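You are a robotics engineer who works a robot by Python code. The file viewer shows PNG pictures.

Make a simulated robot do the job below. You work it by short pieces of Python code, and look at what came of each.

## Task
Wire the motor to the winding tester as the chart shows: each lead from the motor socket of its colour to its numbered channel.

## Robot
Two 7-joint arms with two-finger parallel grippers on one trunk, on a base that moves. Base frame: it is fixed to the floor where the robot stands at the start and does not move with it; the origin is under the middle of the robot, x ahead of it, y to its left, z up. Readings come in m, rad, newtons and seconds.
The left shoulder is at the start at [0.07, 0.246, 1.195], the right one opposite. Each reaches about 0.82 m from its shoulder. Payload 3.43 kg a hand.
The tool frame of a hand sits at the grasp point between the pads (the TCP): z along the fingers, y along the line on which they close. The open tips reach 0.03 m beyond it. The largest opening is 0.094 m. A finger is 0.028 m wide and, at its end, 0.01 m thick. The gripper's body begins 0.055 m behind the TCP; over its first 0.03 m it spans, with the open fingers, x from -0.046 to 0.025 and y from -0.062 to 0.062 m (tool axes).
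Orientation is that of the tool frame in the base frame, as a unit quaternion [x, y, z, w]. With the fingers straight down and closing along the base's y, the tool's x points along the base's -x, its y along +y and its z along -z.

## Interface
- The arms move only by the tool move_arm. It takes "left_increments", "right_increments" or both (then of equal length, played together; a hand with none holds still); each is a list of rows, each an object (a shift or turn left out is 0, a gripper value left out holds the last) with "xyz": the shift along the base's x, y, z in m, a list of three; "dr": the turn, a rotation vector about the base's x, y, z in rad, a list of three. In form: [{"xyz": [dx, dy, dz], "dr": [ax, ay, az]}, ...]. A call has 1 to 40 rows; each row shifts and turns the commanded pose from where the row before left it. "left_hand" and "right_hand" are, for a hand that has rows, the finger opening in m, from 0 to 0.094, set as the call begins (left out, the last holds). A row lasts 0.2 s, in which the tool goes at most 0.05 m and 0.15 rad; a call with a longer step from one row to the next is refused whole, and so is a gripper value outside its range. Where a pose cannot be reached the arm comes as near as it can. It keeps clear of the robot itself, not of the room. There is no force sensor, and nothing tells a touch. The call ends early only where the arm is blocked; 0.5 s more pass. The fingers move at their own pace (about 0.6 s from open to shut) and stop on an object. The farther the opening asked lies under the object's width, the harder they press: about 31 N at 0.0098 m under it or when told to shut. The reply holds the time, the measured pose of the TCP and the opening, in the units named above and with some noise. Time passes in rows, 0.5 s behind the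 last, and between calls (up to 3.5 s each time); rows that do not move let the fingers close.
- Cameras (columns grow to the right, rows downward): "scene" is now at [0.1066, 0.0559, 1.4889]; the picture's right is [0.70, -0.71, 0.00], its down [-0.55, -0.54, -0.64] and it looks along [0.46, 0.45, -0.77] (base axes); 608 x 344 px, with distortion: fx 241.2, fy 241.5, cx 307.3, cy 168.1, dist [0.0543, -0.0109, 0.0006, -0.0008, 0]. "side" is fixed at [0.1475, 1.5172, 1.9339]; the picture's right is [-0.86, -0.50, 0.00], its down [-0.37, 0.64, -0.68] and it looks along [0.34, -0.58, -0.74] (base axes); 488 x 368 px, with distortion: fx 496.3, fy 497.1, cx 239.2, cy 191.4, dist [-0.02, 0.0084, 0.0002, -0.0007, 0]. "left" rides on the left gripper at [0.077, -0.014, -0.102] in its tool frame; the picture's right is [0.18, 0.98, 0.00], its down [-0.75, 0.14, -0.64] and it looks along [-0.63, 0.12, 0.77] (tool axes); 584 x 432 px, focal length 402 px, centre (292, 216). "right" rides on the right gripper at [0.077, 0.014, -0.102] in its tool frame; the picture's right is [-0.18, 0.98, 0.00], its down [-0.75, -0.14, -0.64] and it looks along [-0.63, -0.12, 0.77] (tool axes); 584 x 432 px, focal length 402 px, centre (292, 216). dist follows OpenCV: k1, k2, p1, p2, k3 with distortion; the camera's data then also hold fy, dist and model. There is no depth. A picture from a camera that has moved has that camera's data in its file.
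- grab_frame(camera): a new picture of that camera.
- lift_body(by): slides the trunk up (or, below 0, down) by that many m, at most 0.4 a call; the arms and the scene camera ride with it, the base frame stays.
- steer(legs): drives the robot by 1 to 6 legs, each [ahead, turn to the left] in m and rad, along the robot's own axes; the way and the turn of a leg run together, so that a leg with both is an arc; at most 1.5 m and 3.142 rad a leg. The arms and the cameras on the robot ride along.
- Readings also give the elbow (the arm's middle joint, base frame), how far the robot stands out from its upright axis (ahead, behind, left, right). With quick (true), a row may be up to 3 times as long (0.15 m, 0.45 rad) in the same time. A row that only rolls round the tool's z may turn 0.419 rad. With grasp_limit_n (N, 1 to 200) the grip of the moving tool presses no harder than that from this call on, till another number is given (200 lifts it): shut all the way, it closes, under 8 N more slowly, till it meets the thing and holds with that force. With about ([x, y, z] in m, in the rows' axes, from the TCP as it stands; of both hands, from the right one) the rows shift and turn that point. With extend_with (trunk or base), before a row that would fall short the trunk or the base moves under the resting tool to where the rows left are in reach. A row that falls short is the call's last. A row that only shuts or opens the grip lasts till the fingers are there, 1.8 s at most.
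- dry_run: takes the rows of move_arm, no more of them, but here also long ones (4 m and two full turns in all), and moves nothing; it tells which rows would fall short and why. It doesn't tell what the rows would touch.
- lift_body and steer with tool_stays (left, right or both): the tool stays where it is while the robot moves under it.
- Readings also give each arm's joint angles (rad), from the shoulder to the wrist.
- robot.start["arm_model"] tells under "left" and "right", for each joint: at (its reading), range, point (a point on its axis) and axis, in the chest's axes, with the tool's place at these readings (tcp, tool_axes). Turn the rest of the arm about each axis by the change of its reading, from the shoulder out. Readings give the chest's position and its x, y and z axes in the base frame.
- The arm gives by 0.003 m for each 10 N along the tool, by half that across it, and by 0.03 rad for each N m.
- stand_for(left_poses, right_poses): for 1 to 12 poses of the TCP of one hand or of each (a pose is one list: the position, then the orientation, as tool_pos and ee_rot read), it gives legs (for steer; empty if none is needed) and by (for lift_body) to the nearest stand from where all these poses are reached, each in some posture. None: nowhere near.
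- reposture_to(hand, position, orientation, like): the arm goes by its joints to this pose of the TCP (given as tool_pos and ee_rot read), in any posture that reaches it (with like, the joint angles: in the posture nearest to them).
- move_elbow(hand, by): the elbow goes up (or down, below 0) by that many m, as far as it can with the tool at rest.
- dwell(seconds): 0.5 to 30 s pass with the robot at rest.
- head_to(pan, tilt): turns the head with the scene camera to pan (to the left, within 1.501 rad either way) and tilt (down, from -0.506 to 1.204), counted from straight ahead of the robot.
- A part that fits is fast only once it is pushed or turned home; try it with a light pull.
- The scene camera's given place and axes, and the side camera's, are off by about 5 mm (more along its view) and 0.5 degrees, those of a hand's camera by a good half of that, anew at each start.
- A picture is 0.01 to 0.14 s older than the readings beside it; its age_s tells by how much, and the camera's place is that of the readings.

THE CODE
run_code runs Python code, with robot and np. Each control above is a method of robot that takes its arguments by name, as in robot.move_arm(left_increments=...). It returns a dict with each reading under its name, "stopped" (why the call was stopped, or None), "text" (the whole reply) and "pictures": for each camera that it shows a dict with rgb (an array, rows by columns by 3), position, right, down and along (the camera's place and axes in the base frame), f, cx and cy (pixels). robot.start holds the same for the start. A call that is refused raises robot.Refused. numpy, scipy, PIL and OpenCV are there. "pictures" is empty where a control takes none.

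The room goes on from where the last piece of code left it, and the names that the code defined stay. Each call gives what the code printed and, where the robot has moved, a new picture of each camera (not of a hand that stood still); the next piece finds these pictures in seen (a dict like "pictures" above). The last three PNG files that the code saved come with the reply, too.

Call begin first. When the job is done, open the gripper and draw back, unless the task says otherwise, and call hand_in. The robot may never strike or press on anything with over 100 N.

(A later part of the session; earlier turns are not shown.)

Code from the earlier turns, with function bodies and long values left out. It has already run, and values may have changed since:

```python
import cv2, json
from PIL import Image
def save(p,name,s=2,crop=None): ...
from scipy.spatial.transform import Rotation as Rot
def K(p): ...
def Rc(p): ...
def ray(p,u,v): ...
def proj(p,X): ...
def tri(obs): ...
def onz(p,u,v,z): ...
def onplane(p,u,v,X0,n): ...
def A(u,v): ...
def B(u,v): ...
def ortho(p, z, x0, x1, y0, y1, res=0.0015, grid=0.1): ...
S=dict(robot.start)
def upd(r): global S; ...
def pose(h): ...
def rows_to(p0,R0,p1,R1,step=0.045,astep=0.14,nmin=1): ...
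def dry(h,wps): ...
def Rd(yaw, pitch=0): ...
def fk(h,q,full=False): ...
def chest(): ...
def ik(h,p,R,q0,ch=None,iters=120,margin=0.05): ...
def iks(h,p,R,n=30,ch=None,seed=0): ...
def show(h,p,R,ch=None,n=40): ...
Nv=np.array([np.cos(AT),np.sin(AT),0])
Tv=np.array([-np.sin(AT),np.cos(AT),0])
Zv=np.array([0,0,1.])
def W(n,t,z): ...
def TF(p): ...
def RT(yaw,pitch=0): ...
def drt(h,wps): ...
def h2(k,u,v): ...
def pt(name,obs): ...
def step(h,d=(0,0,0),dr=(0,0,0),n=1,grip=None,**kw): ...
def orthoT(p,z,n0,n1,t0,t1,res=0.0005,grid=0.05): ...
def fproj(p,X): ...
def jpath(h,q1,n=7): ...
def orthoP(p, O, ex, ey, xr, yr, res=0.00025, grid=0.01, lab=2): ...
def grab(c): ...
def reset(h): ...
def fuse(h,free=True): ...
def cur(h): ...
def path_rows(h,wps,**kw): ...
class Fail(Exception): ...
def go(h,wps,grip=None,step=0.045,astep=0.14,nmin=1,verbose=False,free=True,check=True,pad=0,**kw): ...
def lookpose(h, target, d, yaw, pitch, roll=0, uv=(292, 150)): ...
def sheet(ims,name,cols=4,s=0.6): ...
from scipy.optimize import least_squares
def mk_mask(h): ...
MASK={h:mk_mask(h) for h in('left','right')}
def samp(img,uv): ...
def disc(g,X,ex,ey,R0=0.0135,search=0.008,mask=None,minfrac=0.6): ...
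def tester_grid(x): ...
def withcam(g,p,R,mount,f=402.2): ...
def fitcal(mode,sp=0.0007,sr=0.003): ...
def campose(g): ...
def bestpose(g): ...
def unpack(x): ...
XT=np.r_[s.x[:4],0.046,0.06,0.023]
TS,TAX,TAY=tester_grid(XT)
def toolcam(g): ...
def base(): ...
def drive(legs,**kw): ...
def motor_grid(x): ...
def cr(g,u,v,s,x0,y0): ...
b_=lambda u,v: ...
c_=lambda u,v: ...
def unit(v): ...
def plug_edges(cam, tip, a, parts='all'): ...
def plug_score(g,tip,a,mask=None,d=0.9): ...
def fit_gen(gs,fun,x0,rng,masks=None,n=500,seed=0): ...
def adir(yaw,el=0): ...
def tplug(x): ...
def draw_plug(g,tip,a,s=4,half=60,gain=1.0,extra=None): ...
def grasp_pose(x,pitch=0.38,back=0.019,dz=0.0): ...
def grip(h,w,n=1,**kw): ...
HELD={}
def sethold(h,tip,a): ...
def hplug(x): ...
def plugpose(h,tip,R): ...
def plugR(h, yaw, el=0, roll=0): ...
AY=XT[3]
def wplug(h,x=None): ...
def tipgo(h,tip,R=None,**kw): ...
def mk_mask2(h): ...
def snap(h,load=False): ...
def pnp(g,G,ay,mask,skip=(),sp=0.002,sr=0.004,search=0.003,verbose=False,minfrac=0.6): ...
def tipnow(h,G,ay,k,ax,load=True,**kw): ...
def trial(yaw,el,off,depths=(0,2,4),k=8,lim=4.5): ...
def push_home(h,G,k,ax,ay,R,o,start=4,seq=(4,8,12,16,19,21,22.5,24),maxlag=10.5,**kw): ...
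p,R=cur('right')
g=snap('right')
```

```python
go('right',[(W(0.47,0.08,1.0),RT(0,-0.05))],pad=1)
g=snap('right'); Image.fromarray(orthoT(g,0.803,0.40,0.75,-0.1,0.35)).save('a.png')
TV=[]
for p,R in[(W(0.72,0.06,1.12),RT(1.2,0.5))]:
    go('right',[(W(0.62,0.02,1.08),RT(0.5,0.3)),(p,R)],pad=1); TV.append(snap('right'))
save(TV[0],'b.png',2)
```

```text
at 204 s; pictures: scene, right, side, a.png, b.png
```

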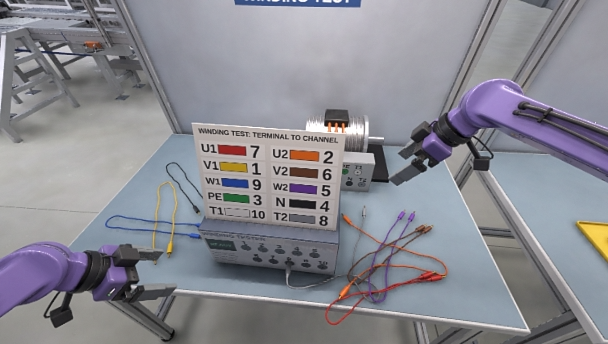

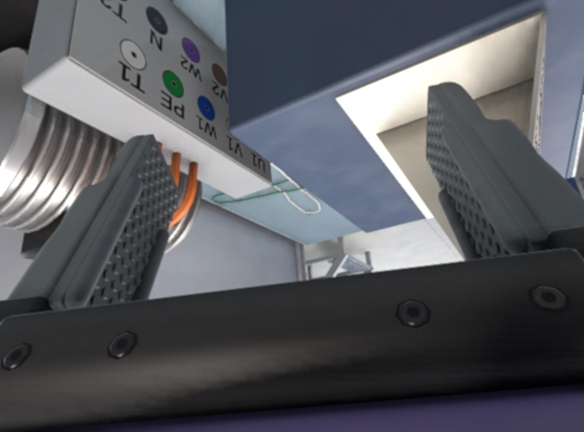

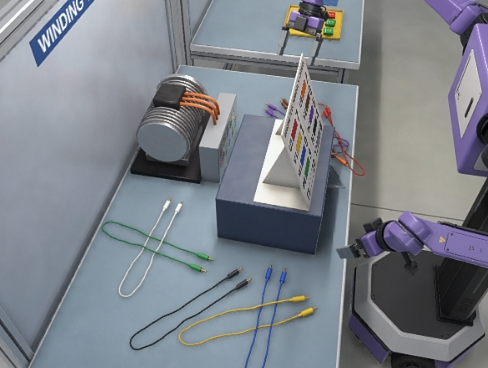

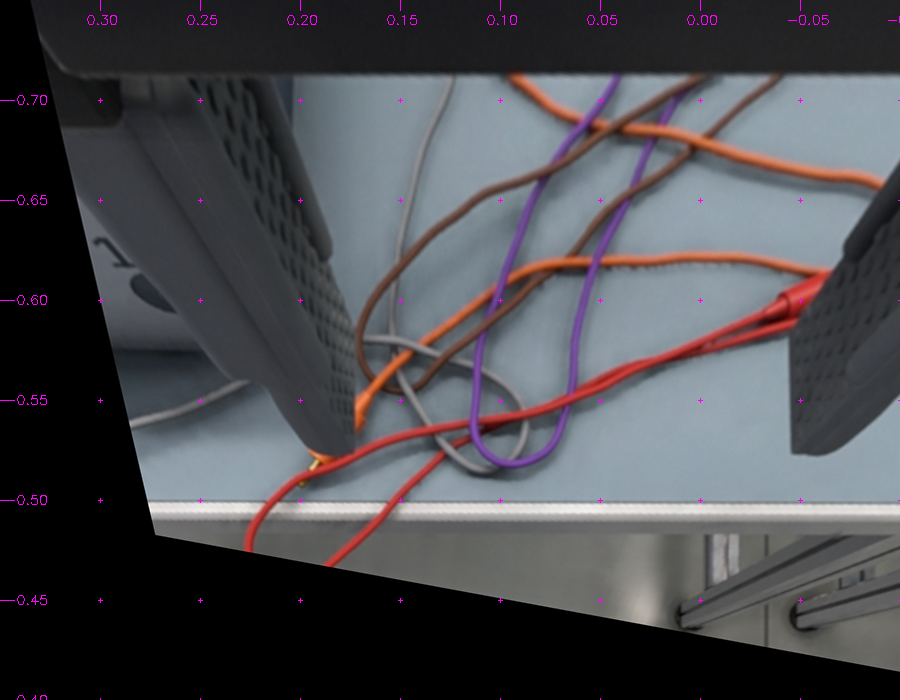

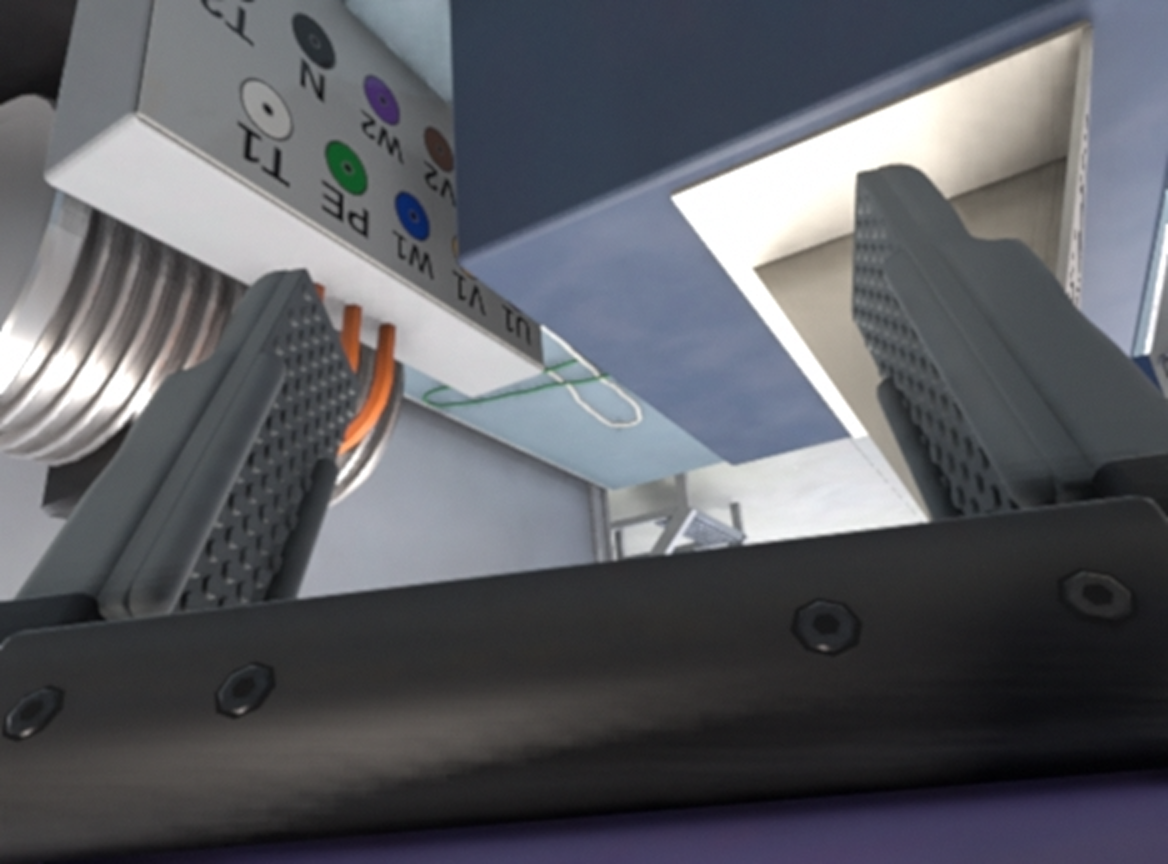

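```python
g=TV[0]
for nm,u,v in[('base back right',671,194),('base front right',1086,27),('gusset foot',753,268),('base back left',853,437),('tester back left',732,464),('tester back right',459,262)]:
    print(nm,TF(onz(*cr(g,u,v,2,0,0),0.9695)))
go('left',[(W(0.47,0.68,0.98),RT(-0.3,0.5)),(W(0.44,0.78,1.0),RT(-0.1,0.4))])
drive([[0.13,0]])
th=0.3
R=Rot.from_rotvec(Nv*th)*RT(0,0)
ftip=np.array([0,-0.047,0.03])
p=W(0.83,0.198,0.9595)-R.apply(ftip); print(TF(p))
go('right',[(p+0.05*Zv-0.01*Tv,R),(p,R)],grip=0.094,step=0.03,pad=2,verbose=True)
print(S['right_joint angles'])
```

```text
base back right [0.7542 0.2139 0.9695]
base front right [0.6088 0.2193 0.9695]
gusset foot [0.7457 0.2868 0.9695]
base back left [0.763  0.5594 0.9695]
tester back left [0.8567 0.5506 0.9695]
tester back right [0.8496 0.1994 0.9695]
base (array([0.2565, 0.2455]), np.float64(-0.004110998179183256), np.float64(1.1985))
[0.83  0.234 1.002]
!! off right [ 3.7732  0.0585 -1.9495] [0.0054 0.0005 0.0004] time_s: 210.1
left_tool_pos: [0.2896, 0.9198, 1.0032]
left_ee_rot: [-0.111, 0.974, 0.023, 0.197]
left_grip_width: 0.0939
left_joint angles: [1.573, 2.283, 1.501, 2.199, -1.166, -1.321, 0.173]
left_elb
right at [0.8338 0.2341 1.0001] err [ 3.8  0.1 -1.9] [0.005 0.    0.   ] grip 0.0937
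[1.95, 0.218, 0.939, 1.286, -0.468, -1.155, 1.042]
at 210 s; pictures: scene, right, left, side
```

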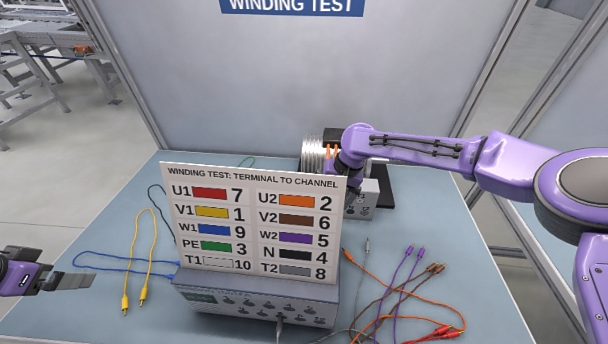

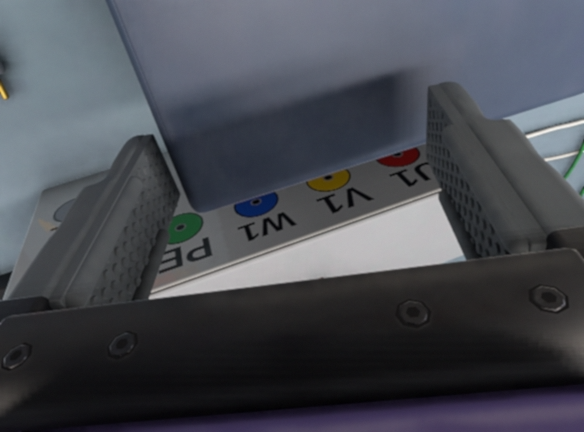

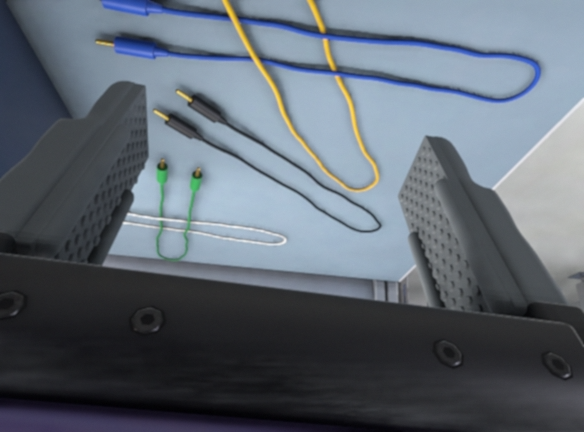

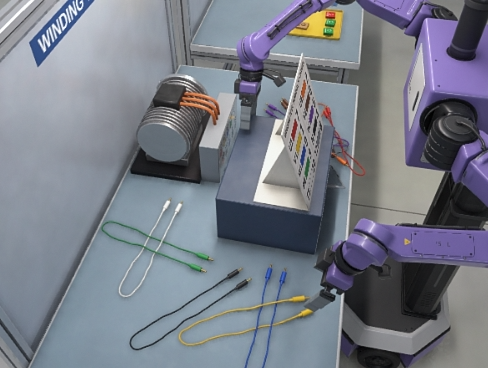

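```python
reset('right')
p0,R0=pose('right'); ty=R0.apply([0,1,0])
for F in(4,7,10):
    grip('right',0.035,8,grasp_limit_n=F)
    p,R=pose('right'); print(F,'open',S['right_grip_width'],'shift',np.round(TF(p-p0)*1000,1),'along y %.1f'%((p-p0)@ty*1000),np.round(TF((R*R0.inv()).as_rotvec()),3),TF(S['chest position']))
    if S['right_grip_width']<0.05: break
g=snap('right',True); save(g,'a.png',1)
grip('right',0.094,3,grasp_limit_n=200)
p,R=pose('right'); print('open',S['right_grip_width'],'shift',np.round(TF(p-p0)*1000,1))
```

```text
4 open 0.083 shift [-0.3 -3.3 -1.3] along y -3.5 [-0.011 -0.003 -0.009] [0.2608 0.2446 1.1987]
7 open 0.0779 shift [ 0.8 -4.9 -2.4] along y -5.4 [-0.018  0.004 -0.01 ] [0.2623 0.2431 1.1983]
10 open 0.0707 shift [-0.9 -8.5 -2.6] along y -8.9 [-0.02   0.003 -0.012] [0.2601 0.2413 1.1994]
open 0.0939 shift [ 0.   0.1 -0.2]
at 222 s; pictures: scene, side, a.png
```

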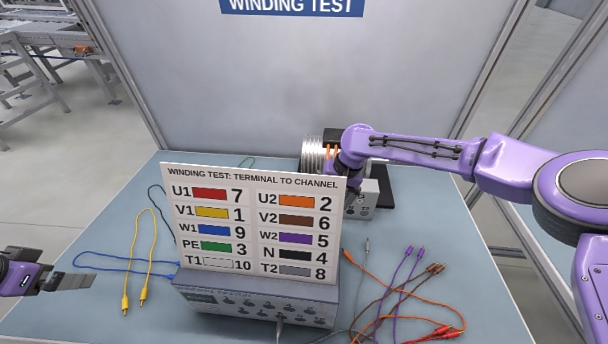

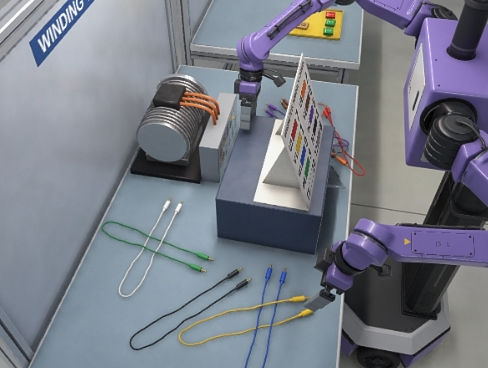

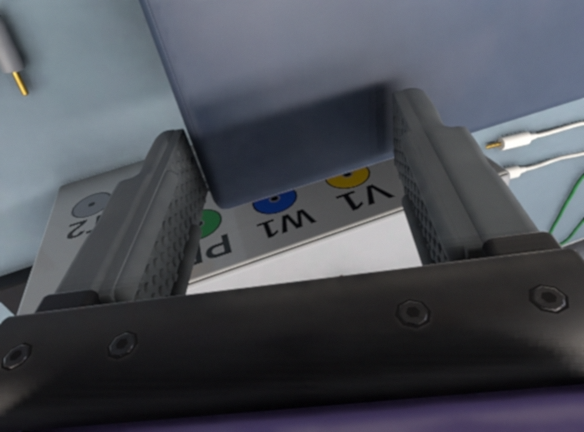

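```python
def contact():
    p,R=pose('right'); return TF(p+R.apply([0,-S['right_grip_width']/2,0.03]))
sh=0
for F,ds in((10,0.002),(15,0.005),(20,0.005),(25,0.005)):
    r=upd(robot.move_arm(right_increments=[{'xyz':(ty*ds/2).tolist()}]*2+[{'xyz':[0,0,0]}]*3,right_hand=0.058,grasp_limit_n=F)); sh+=ds
    p,R=pose('right'); print(F,'open',S['right_grip_width'],'lag %.1f'%((sh-(p-p0)@ty)*1000),'contact',contact(),np.round(TF((R*R0.inv()).as_rotvec()),3),TF(S['chest position']))
    if r['stopped'] or S['right_grip_width']<0.063: break
g=snap('right',True); save(g,'a.png',1)
upd(robot.move_arm(right_increments=[{'xyz':(-ty*sh/2).tolist()}]*2+[{'xyz':[0,0,0]}]*2,right_hand=0.094,grasp_limit_n=25))
grip('right',0.094,1,grasp_limit_n=200)
p,R=pose('right'); print('open',S['right_grip_width'],'shift',np.round(TF(p-p0)*1000,1),base())
```

```text
10 open 0.0743 lag 9.3 contact [0.8335 0.2001 0.9581] [-0.022  0.005 -0.012] [0.2607 0.2429 1.2005]
15 open 0.0712 lag 13.1 contact [0.8335 0.202  0.9601] [-0.032  0.008 -0.016] [0.2606 0.2392 1.2004]
20 open 0.0632 lag 15.8 contact [0.838  0.2075 0.9628] [-0.04  -0.003 -0.002] [0.2621 0.2399 1.2   ]
25 open 0.0633 lag 16.6 contact [0.8399 0.2117 0.9632] [-0.04  -0.011  0.006] [0.262  0.2377 1.1996]
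open 0.0943 shift [ 0.5 -0.2 -1.9] (array([0.2607, 0.2449]), np.float64(-0.004332391817491454), np.float64(1.1993))
at 234 s; pictures: scene, side, a.png
```

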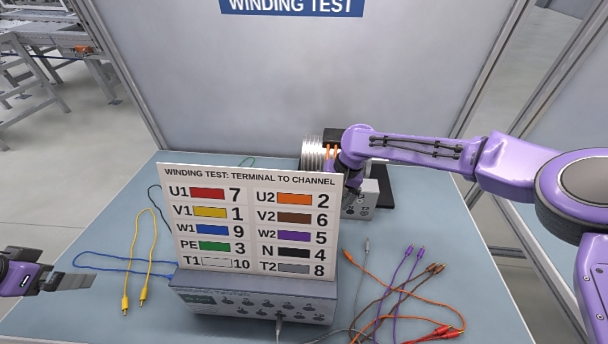

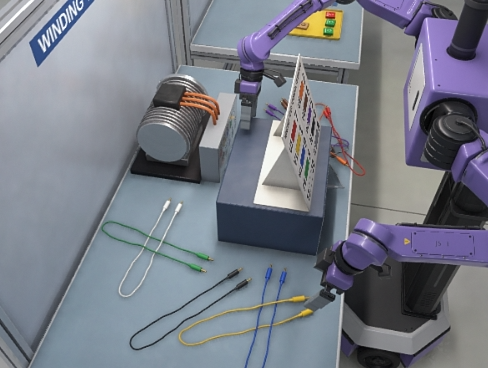

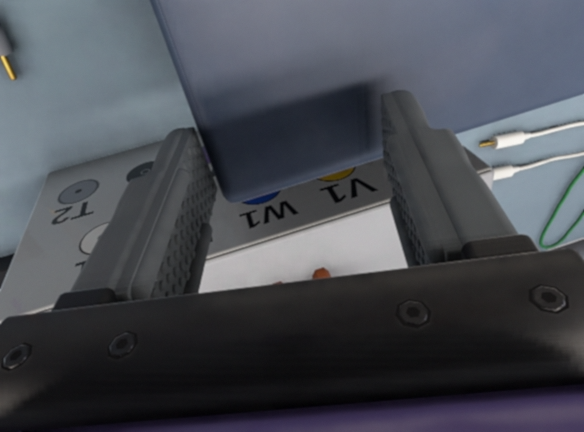

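```python
XT0=XT.copy()
def drive(legs,**kw):
    r=upd(robot.steer(legs=legs,**kw)); upd(robot.dwell(seconds=1.5)); reset('left'); reset('right'); print('base',base()); return r
reset('right')
go('right',[(cur('right')[0]+0.05*Zv-0.01*Tv,None),(W(0.78,0.05,1.06),RT(0,0.3)),(W(0.62,0.0,1.02),RT(0.1,0.3))])
drive([[-0.10,0]])
def locate_tester(gs,x0,skip=(),search=0.012):
    global XT,TS,TAX,TAY,AY
    x=np.array(x0,float)
    for rep in range(3):
        G,ax,ay=tester_grid(x); obs=[]
        for g in gs:
            for k,X in G.items():
                uv=fproj(g,X)[0]
                if k in skip or not(0<uv[0]<584 and 0<uv[1]<310): continue
                d=disc(g,X,ay,Zv,R0=0.0135,mask=MASK[g['hand']],minfrac=0.7,search=search if rep==0 else 0.003)
                if d is not None and d[2]<(0.4 if rep==0 else 0.15): obs.append((g,k,d[0]))
        def res(y):
            G,_,_=tester_grid(np.r_[y,x[4:]]); return np.r_[np.concatenate([fproj(g,G[k])[0]-uv for g,k,uv in obs]),(y[2]-0.8454)/0.001*0.3]
        s=least_squares(res,x[:4],x_scale=0.001,loss='soft_l1'); x[:4]=s.x
    print('tester',x[:4],[k for g,k,uv in obs],'rms',np.sqrt(np.mean(s.fun**2)))
    XT=x; TS,TAX,TAY=tester_grid(x); AY=x[3]
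def tcenter(x):
    G,ax,ay=tester_grid(x); return TF(G[10]+ax*0.1395+ay*0.1415)[:2]
go('right',[(W(0.50,0.15,0.97),RT(0.1,0.4)),(W(0.47,0.32,0.95),RT(0.0,0.45))],grip=0.094,pad=1,verbose=True)
g=snap('right'); locate_tester([g],np.r_[0.579,0.245,0.8454,0.01,XT[4:]],skip=(8,)); print(tcenter(XT0),tcenter(XT))
```

```text
Traceback (most recent call last):
  File "code52", line 6, in <module>
    go('right',[(cur('right')[0]+0.05*Zv-0.01*Tv,None),(W(0.78,0.05,1.06),RT(0,0.3)),(W(0.62,0.0,1.02),RT(0.1,0.3))])
    ~~^^^^^^^^^^^^^^^^^^^^^^^^^^^^^^^^^^^^^^^^^^^^^^^^^^^^^^^^^^^^^^^^^^^^^^^^^^^^^^^^^^^^^^^^^^^^^^^^^^^^^^^^^^^^^^^
  File "code26", line 25, in go
    if 'fall short' in t: raise Fail(t)
                          ^^^^^^^^^^^^^
Fail: right hand would fall short: row 3 (row 3: joint 4 at its end (1 is at the shoulder); short by 0.02 m and 0.017 rad; the last pose is in reach with the trunk moved by -0.1 m; with extend_with the robot looks for a place from which the rows are in reach)
at 234 s; pictures: scene, side
```

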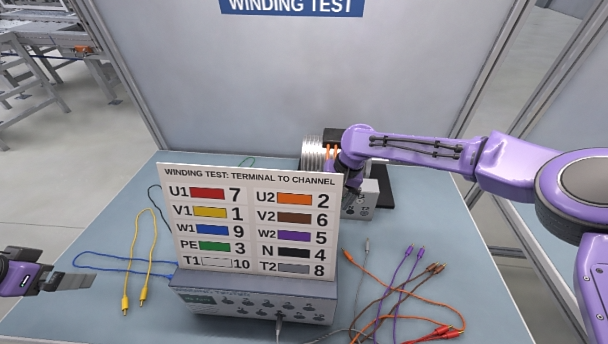

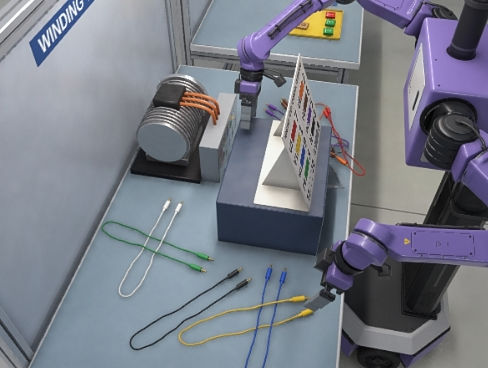

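```python
def locate_tester(gs,x0,skip=(),search=0.012):
    global XT,TS,TAX,TAY,AY
    x=np.array(x0,float)
    for rep in range(3):
        G,ax,ay=tester_grid(x); obs=[]
        for g in gs:
            for k,X in G.items():
                uv=fproj(g,X)[0]
                if k in skip or not(0<uv[0]<584 and 0<uv[1]<310): continue
                d=disc(g,X,ay,Zv,R0=0.0135,mask=MASK[g['hand']],minfrac=0.7,search=search if rep==0 else 0.003)
                if d is not None and d[2]<(0.4 if rep==0 else 0.15): obs.append((g,k,d[0]))
        def res(y):
            G,_,_=tester_grid(np.r_[y,x[4:]]); return np.r_[np.concatenate([fproj(g,G[k])[0]-uv for g,k,uv in obs]),(y[2]-0.8454)/0.001*0.3]
        s=least_squares(res,x[:4],x_scale=0.001,loss='soft_l1'); x[:4]=s.x
    print('tester',x[:4],[k for g,k,uv in obs],'rms',np.sqrt(np.mean(s.fun**2)))
    XT=x; TS,TAX,TAY=tester_grid(x); AY=x[3]
def tcenter(x):
    G,ax,ay=tester_grid(x); return TF(G[10]+ax*0.1395+ay*0.1415)[:2]
go('right',[(cur('right')[0]+0.05*Zv-0.01*Tv,None),(W(0.78,0.05,1.06),RT(0,0.3)),(W(0.68,0.05,0.98),RT(0.1,0.3))])
drive([[-0.11,0]])
go('right',[(W(0.49,0.15,0.95),RT(0.1,0.4)),(W(0.47,0.32,0.95),RT(0.0,0.45))],grip=0.094,pad=1,verbose=True)
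g=snap('right'); locate_tester([g],np.r_[0.579,0.245,0.8454,0.01,XT[4:]],skip=(8,)); print(tcenter(XT0),tcenter(XT))
```

```text
base (array([0.1496, 0.2459]), np.float64(-0.004743468794977612), np.float64(1.1984))
right at [0.4684 0.3207 0.9497] err [-1.6  0.7 -0.3] [ 0.001 -0.002 -0.001] grip 0.0943
tester [0.5815 0.2453 0.8452 0.0093] [10, 5, 9, 4, 3, 7] rms 0.03953323708423756
[0.7169 0.381 ] [0.7197 0.3881]
at 242 s; pictures: scene, right, left, side
```

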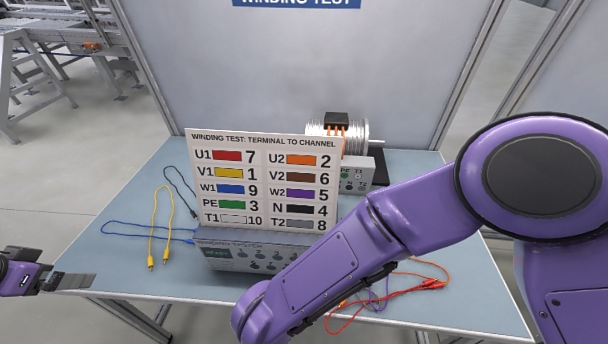

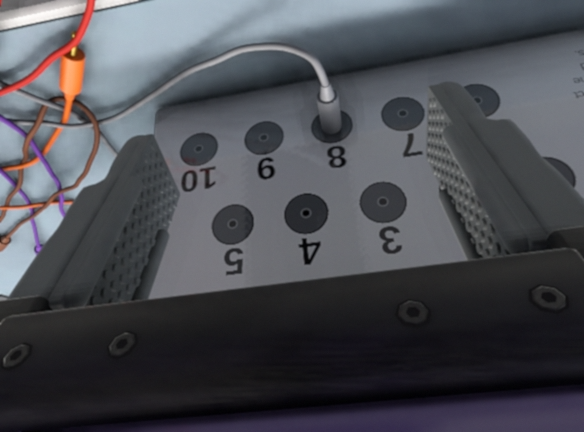

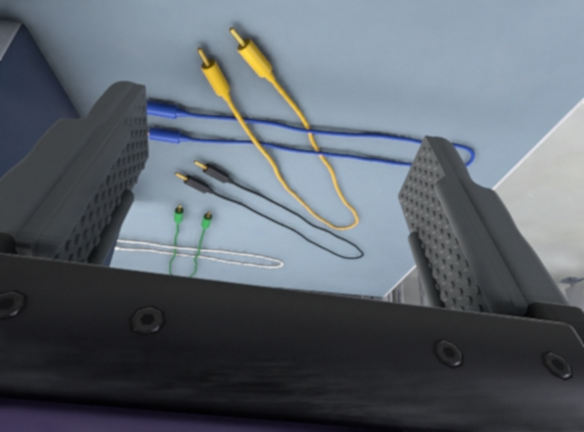

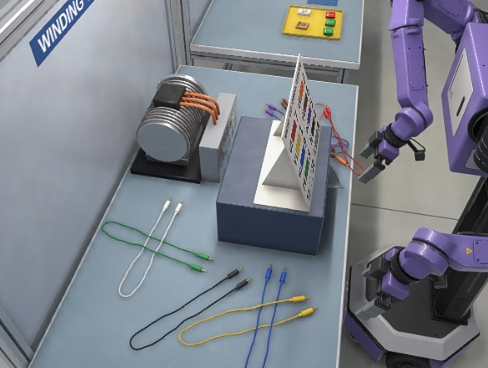

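```python
H0=np.array([-0.030,0.0411,0.38,0,0]); HELD['right']=H0.copy()
R=plugR('right',AY); p,_=plugpose('right',TS[8]+TAX*0.0153,R)
go('right',[(p-R.apply([0,0,0.03]),R)],grip=0.028,pad=2)
go('right',[(p,R)],step=0.015,pad=1,verbose=True)
print(grip('right',0.0,2))
go('right',[(p-TAX*0.03,R)],step=0.005,pad=1,verbose=True)
go('right',[(W(0.51,0.25,0.93),RT(0,0.4)),(W(0.54,0.14,1.0),RT(0,0.5)),(W(0.64,0.08,1.10),RT(0,0.7))],step=0.02,pad=1)
upd(robot.head_to(pan=-0.25,tilt=0.85))
def sview(name='a.png',crop=(180,60,480,330),s=3):
    g=grab('scene'); save(g,name,s,crop); return g
g=sview()
```

```text
right at [0.5528 0.3371 0.8736] err [-0.1  0.1  1.3] [-0.001 -0.001 -0.001] grip 0.0282
0.0115
right at [0.5231 0.336  0.8714] err [ 0.3 -0.8 -0.9] [0.001 0.    0.001] grip 0.0115
at 252 s; pictures: scene, right, side, a.png
```

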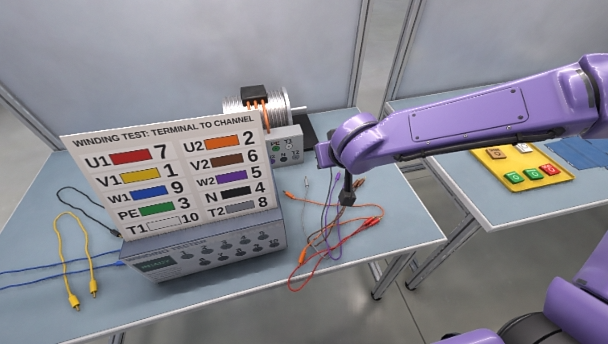

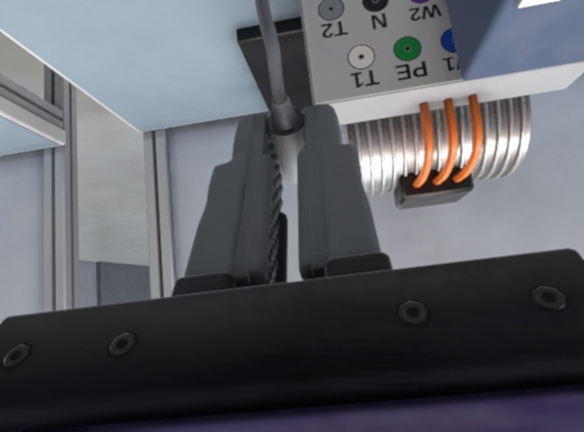

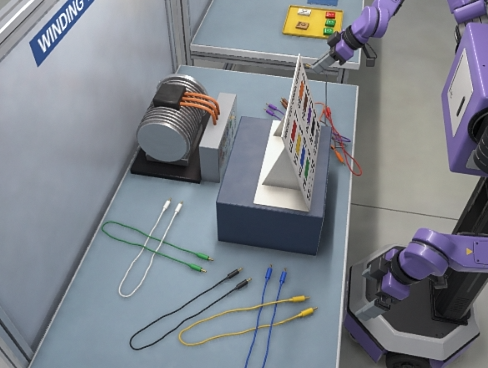

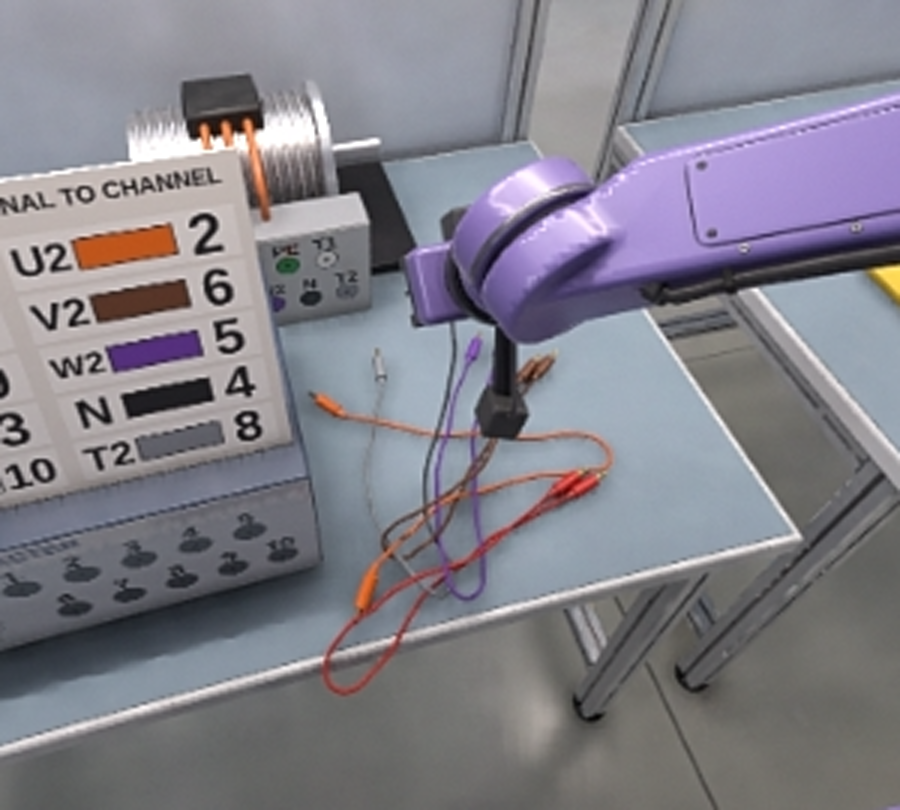

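```python
ims=[]
for z,pt_ in((1.2,0.9),(1.3,1.1),(1.4,1.2)):
    go('right',[(W(0.70,0.04,z),RT(0,pt_))],step=0.02,pad=1)
    ims.append(grab('scene')['rgb'][60:330,220:460])
sheet(ims,'a.png',3,2)
```

```text
at 258 s; pictures: scene, right, side, a.png
```

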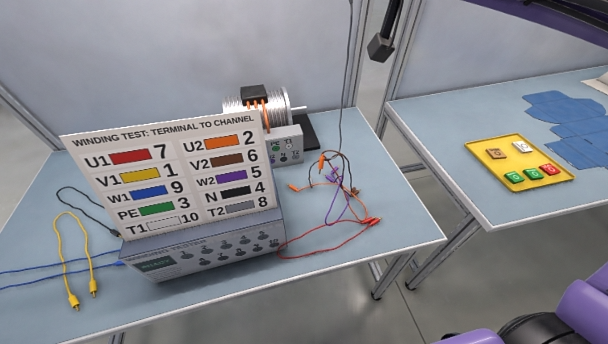

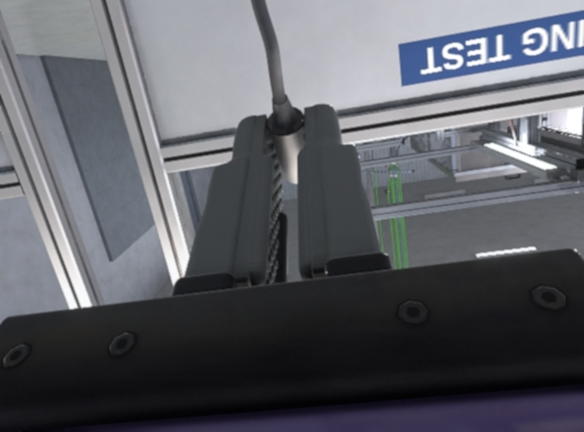

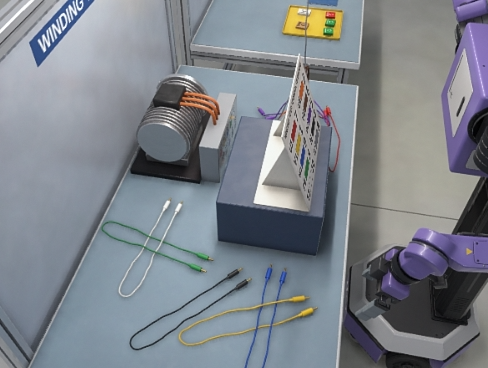

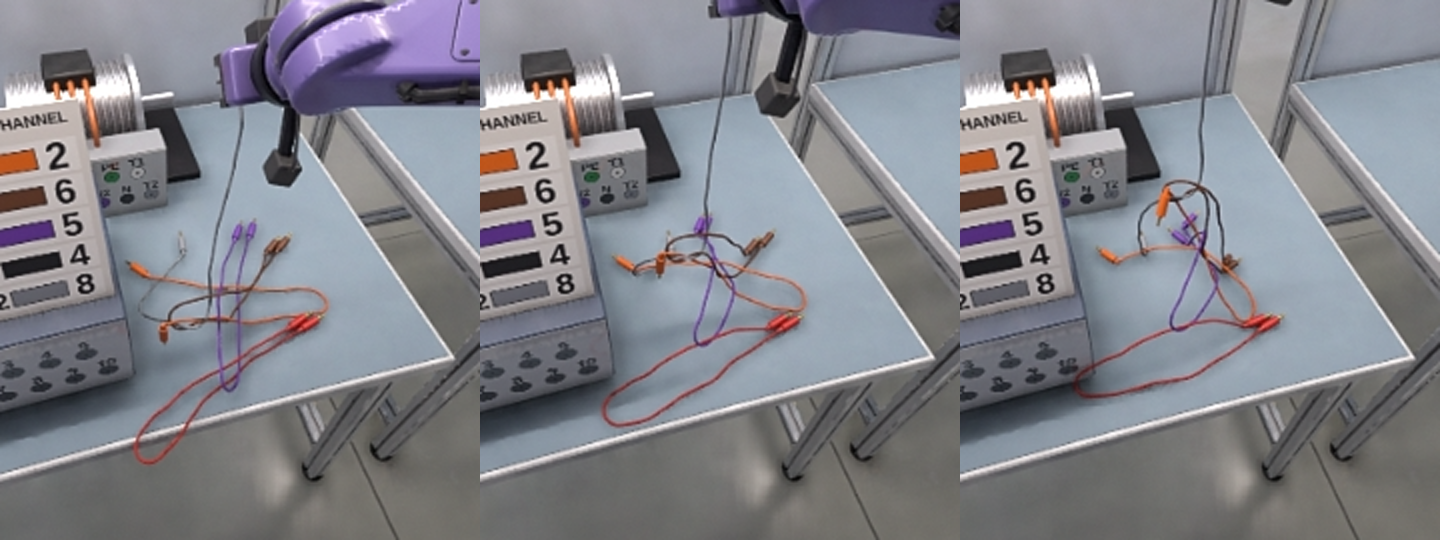

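```python
ims=[grab('scene')['rgb'][110:260,280:400]]
for z in (1.44,1.48):
    go('right',[(W(0.70,0.04,z),RT(0,1.2))],step=0.01,pad=3)
    ims.append(grab('scene')['rgb'][110:260,280:400])
sheet(ims,'a.png',3,4)
```

```text
at 262 s; pictures: scene, right, side, a.png
```

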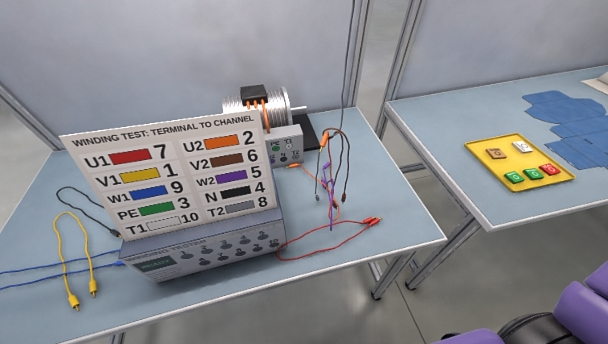

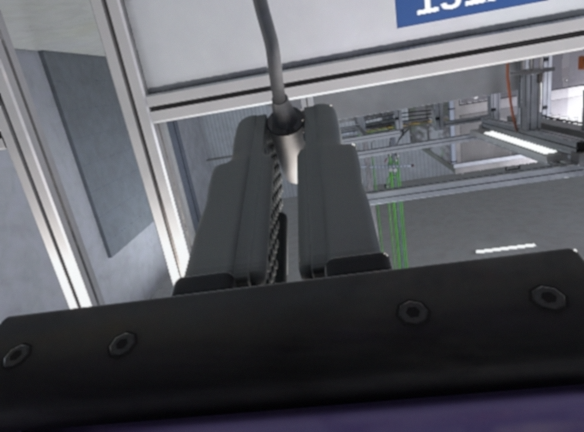

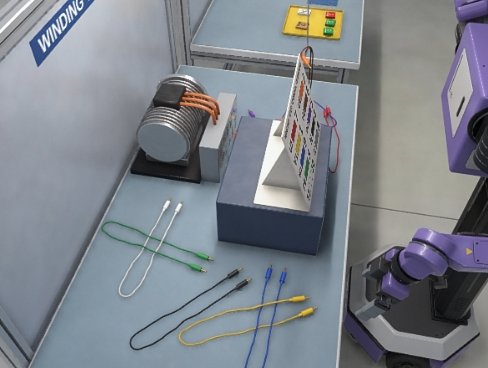

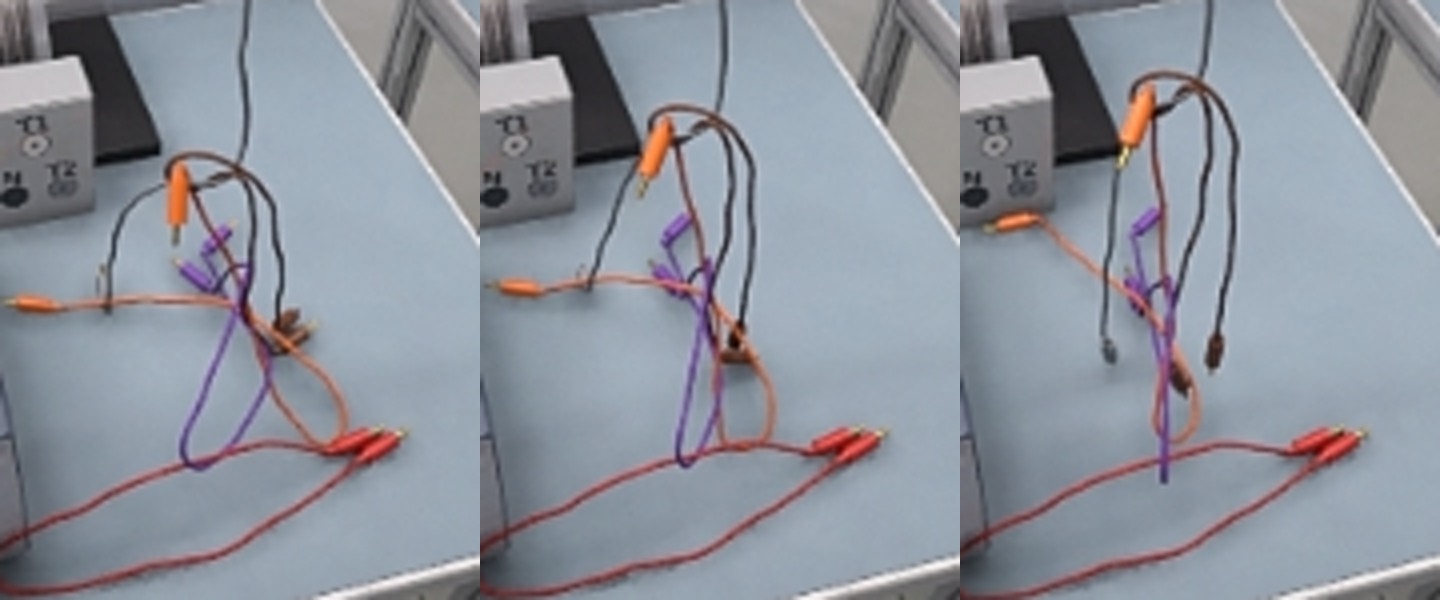

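```python
pl,Rl=lookpose('left',W(0.68,0.06,1.0),0.36,-0.95,0.75,uv=(280,140)); print(TF(pl))
go('left',[(W(0.50,0.70,1.0),RT(-0.4,0.4)),(W(0.49,0.45,1.0),RT(-0.9,0.5)),(pl,Rl)],pad=2,verbose=True)
g=snap('left'); save(g['rgb'][::-1,::-1].copy(),'a.png',3,(150,130,450,432))
```

```text
[0.5474 0.2304 1.0891]
Traceback (most recent call last):
  File "code57", line 3, in <module>
    go('left',[(W(0.50,0.70,1.0),RT(-0.4,0.4)),(W(0.49,0.45,1.0),RT(-0.9,0.5)),(pl,Rl)],pad=2,verbose=True)
    ~~^^^^^^^^^^^^^^^^^^^^^^^^^^^^^^^^^^^^^^^^^^^^^^^^^^^^^^^^^^^^^^^^^^^^^^^^^^^^^^^^^^^^^^^^^^^^^^^^^^^^^
  File "code26", line 25, in go
    if 'fall short' in t: raise Fail(t)
                          ^^^^^^^^^^^^^
Fail: left hand would fall short: row 2, 3 (row 2: joint 4 at its end (1 is at the shoulder); short by 0.132 m and 0.279 rad; another posture of the arm reaches the last pose; with extend_with the robot looks for a place from which the rows are in reach)
at 266 s; pictures: scene, side
```

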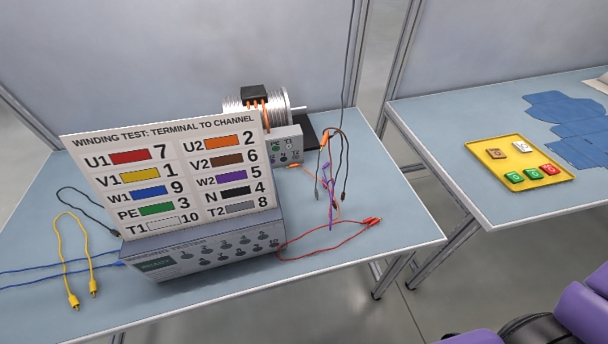

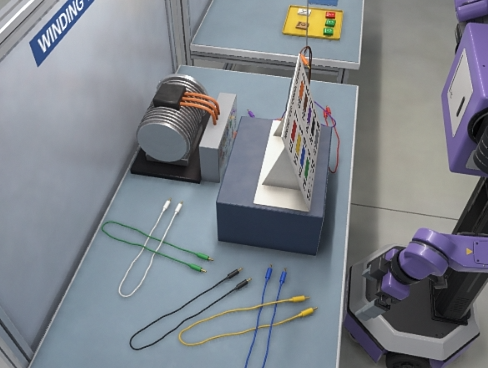

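```python
def boxpts(xr,yr,zr,d=0.012):
    ax=[np.linspace(a,b,max(2,int(np.ceil((b-a)/d))+1)) for a,b in(xr,yr,zr)]
    G=np.stack(np.meshgrid(*ax,indexing='ij'),-1).reshape(-1,3)
    m=np.zeros(len(G),bool)
    for i in range(3): m|=(G[:,i]==ax[i][0])|(G[:,i]==ax[i][-1])
    return G[m]
def handpts(h,w):
    s=1 if h=='right' else -1
    L=[boxpts((-.025,.025),(-.047,.047),(-.105,-.055)),boxpts((-.046,-.025),(-.017,.017),(-.1,-.058)),boxpts((.068,.102),(.014*s-.017,.014*s+.017),(-.132,-.095)),boxpts((-.033,.033),(-.033,.033),(-.16,-.105)),boxpts((.03,.09),(-.005,.005),(-.142,-.115))]
    for sg in(-1,1):
        L+=[boxpts((-.014,.014),sorted((sg*w/2,sg*(w/2+.016))),(-.055,0)),boxpts((-.014,.014),sorted((sg*w/2,sg*(w/2+.01))),(0,0.03))]
    return np.vstack(L)
def sdbox(P_,lo,hi):
    q=np.maximum(np.array(lo)-P_,P_-np.array(hi)); return np.linalg.norm(np.maximum(q,0),axis=1)+np.minimum(q.max(1),0)
def envd(P_):
    T=TF(P_); L=np.stack([(P_-TS[10])@TAX,(P_-TS[10])@TAY,P_[:,2]],1)
    d={'tester':sdbox(L,(0,-.034,.8),(.28,.318,.970))}
    c,s_=np.cos(0.33),np.sin(0.33); u=L[:,0]-0.035; v=L[:,2]-0.97
    d['chart']=np.minimum(sdbox(np.stack([u*c-v*s_,L[:,1],u*s_+v*c],1),(-.004,-.028,0),(.006,.318,.26)),sdbox(L,(.05,.04,.97),(.17,.25,1.09)))
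    d['mbox']=sdbox(T,(.902,.083,.8),(.961,.351,.949))
    d['motor']=np.minimum(sdbox(T,(.925,.17,.8),(1.2,.27,1.1)),sdbox(T,(.965,.0,.8),(1.2,.40,1.04)))
    d['table']=sdbox(T,(.495,-.27,.74),(1.21,1.12,.8004))
    d['wall']=1.21-T[:,0]
    return d
def clear(h,wps,w=None,verbose=False):
    w=S[h+'_grip_width'] if w is None else w; HP=handpts(h,w)
    rows,_,_=path_rows(h,wps,step=0.02,astep=0.1); p,R=cur(h); q=np.array(S[h+'_joint angles']); c,C=chest(); worst={}
    for i,r in enumerate(rows):
        p=p+r['xyz']; R=Rot.from_rotvec(r['dr'])*R
        for k,v in envd(p+R.apply(HP)).items(): worst[k]=min(worst.get(k,9),v.min())
        q,e=ik(h,p,R,q,iters=15,margin=0.0); pts=c+fk(h,q,True)[2]@C.T
        s_=np.linspace(0,1,12)[:,None]
        for k,v in envd(np.vstack([pts[3]+(pts[5]-pts[3])*s_,pts[1]+(pts[3]-pts[1])*s_])).items(): worst['arm-'+k]=min(worst.get('arm-'+k,9),v.min()-0.06)
    return {k:round(float(v),3) for k,v in worst.items() if v<0.04}
def safe(h,wps,m=0.008,tm=0.004,**kw):
    wv=clear(h,wps,max(kw.get('grip') or 0,S[h+'_grip_width']))
    bad={k:v for k,v in wv.items() if v<(tm if k=='table' else m)}
    if bad: raise Fail('too close %s'%wv)
    return go(h,wps,**kw)
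pl,Rl=lookpose('left',W(0.68,0.06,1.0),0.40,-0.9,0.75,uv=(280,140)); print(TF(pl))
wps=[(W(0.51,0.70,0.93),RT(-0.1,0.2)),(W(0.51,0.48,0.89),RT(-0.1,0.15)),(W(0.50,0.33,0.92),RT(-0.3,0.2)),(W(0.49,0.22,1.0),RT(-0.6,0.5)),(pl,Rl)]
print(clear('left',wps)); safe('left',wps,pad=2,verbose=True)
g=snap('left'); save(g['rgb'][::-1,::-1].copy(),'a.png',3,(150,130,450,432))
```

```text
[0.5135 0.2518 1.1015]
{'tester': 0.031}
left at [0.5134 0.2511 1.1032] err [-0.2 -0.7  1.7] [-0.005 -0.002 -0.006] grip 0.0939
at 270 s; pictures: scene, left, side, a.png
```

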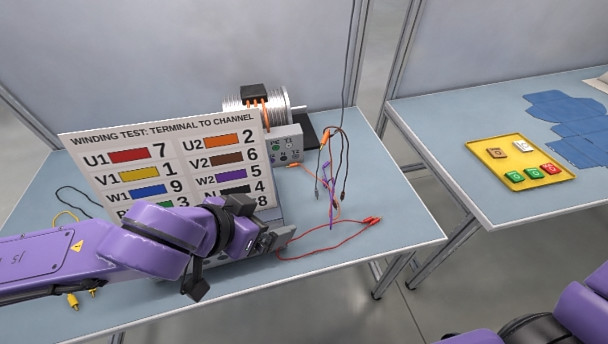

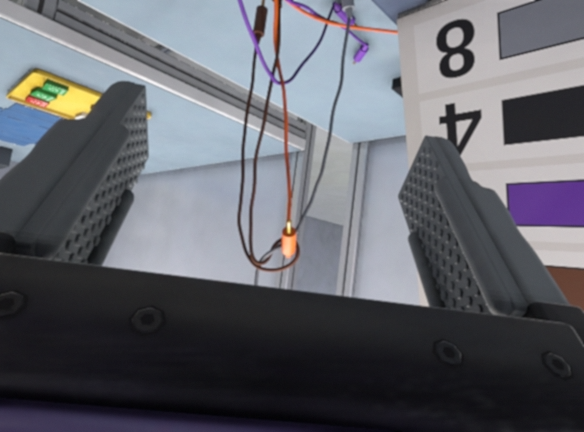

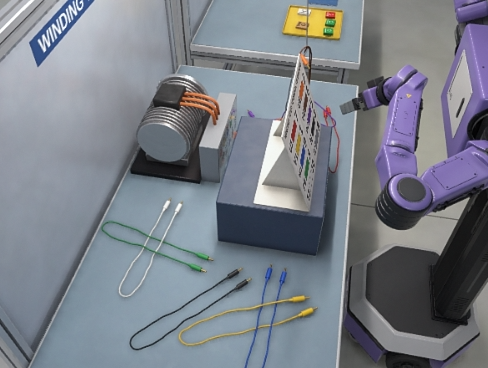

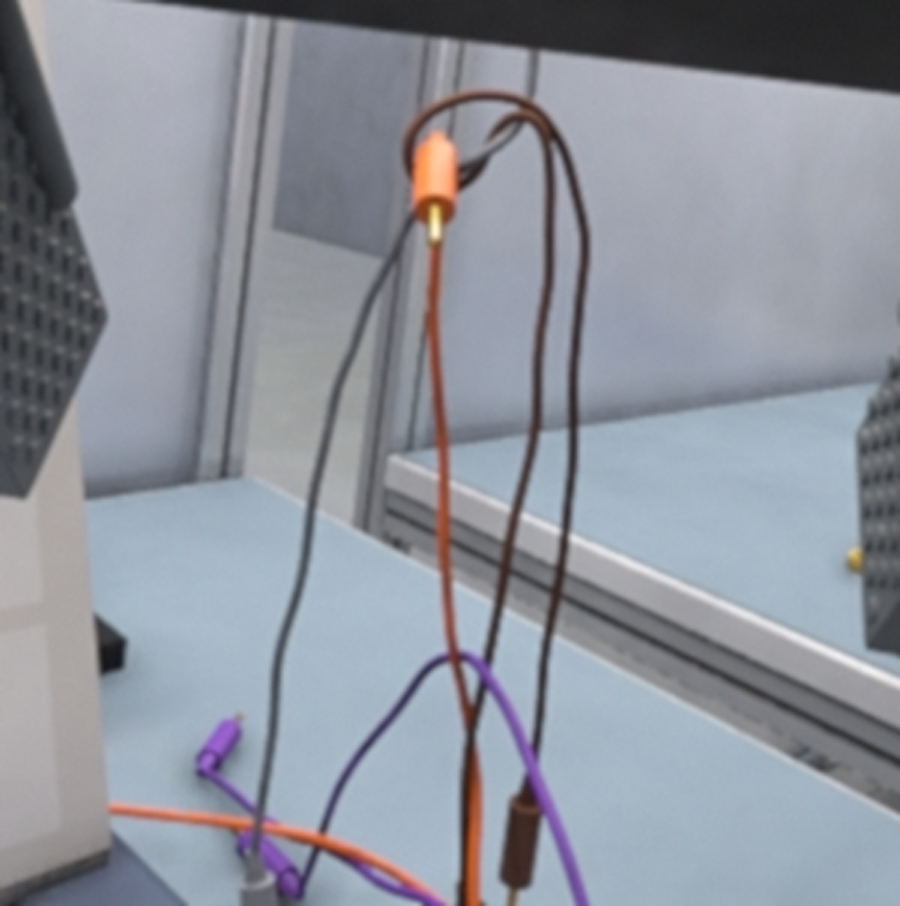

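```python
g1=snap('left')
p,R=cur('left')
safe('left',[(W(0.50,0.13,1.07),RT(-0.45,0.85))],pad=2)
g2=snap('left')
def two(gs,name='a.png',s=2,crop=(140,0,460,300)):
    ims=[]
    for g in gs:
        im=cv2.resize(g['rgb'][crop[1]:crop[3],crop[0]:crop[2]],None,fx=s,fy=s,interpolation=cv2.INTER_CUBIC)
        for u in range((crop[0]//20+1)*20,crop[2],20):
            x=int((u-crop[0]+0.5)*s); cv2.line(im,(x,0),(x,6),(255,255,0),1)
            if u%40==0: cv2.putText(im,str(u),(x-12,18),0,0.4,(255,255,0),1)
        for v in range((crop[1]//20+1)*20,crop[3],20):
            y=int((v-crop[1]+0.5)*s); cv2.line(im,(0,y),(6,y),(255,255,0),1)
            if v%40==0: cv2.putText(im,str(v),(8,y+4),0,0.4,(255,255,0),1)
        ims.append(im)
    Image.fromarray(np.hstack(ims)).save(name)
two([g1,g2])
```

```text
at 271 s; pictures: scene, left, side, a.png
```

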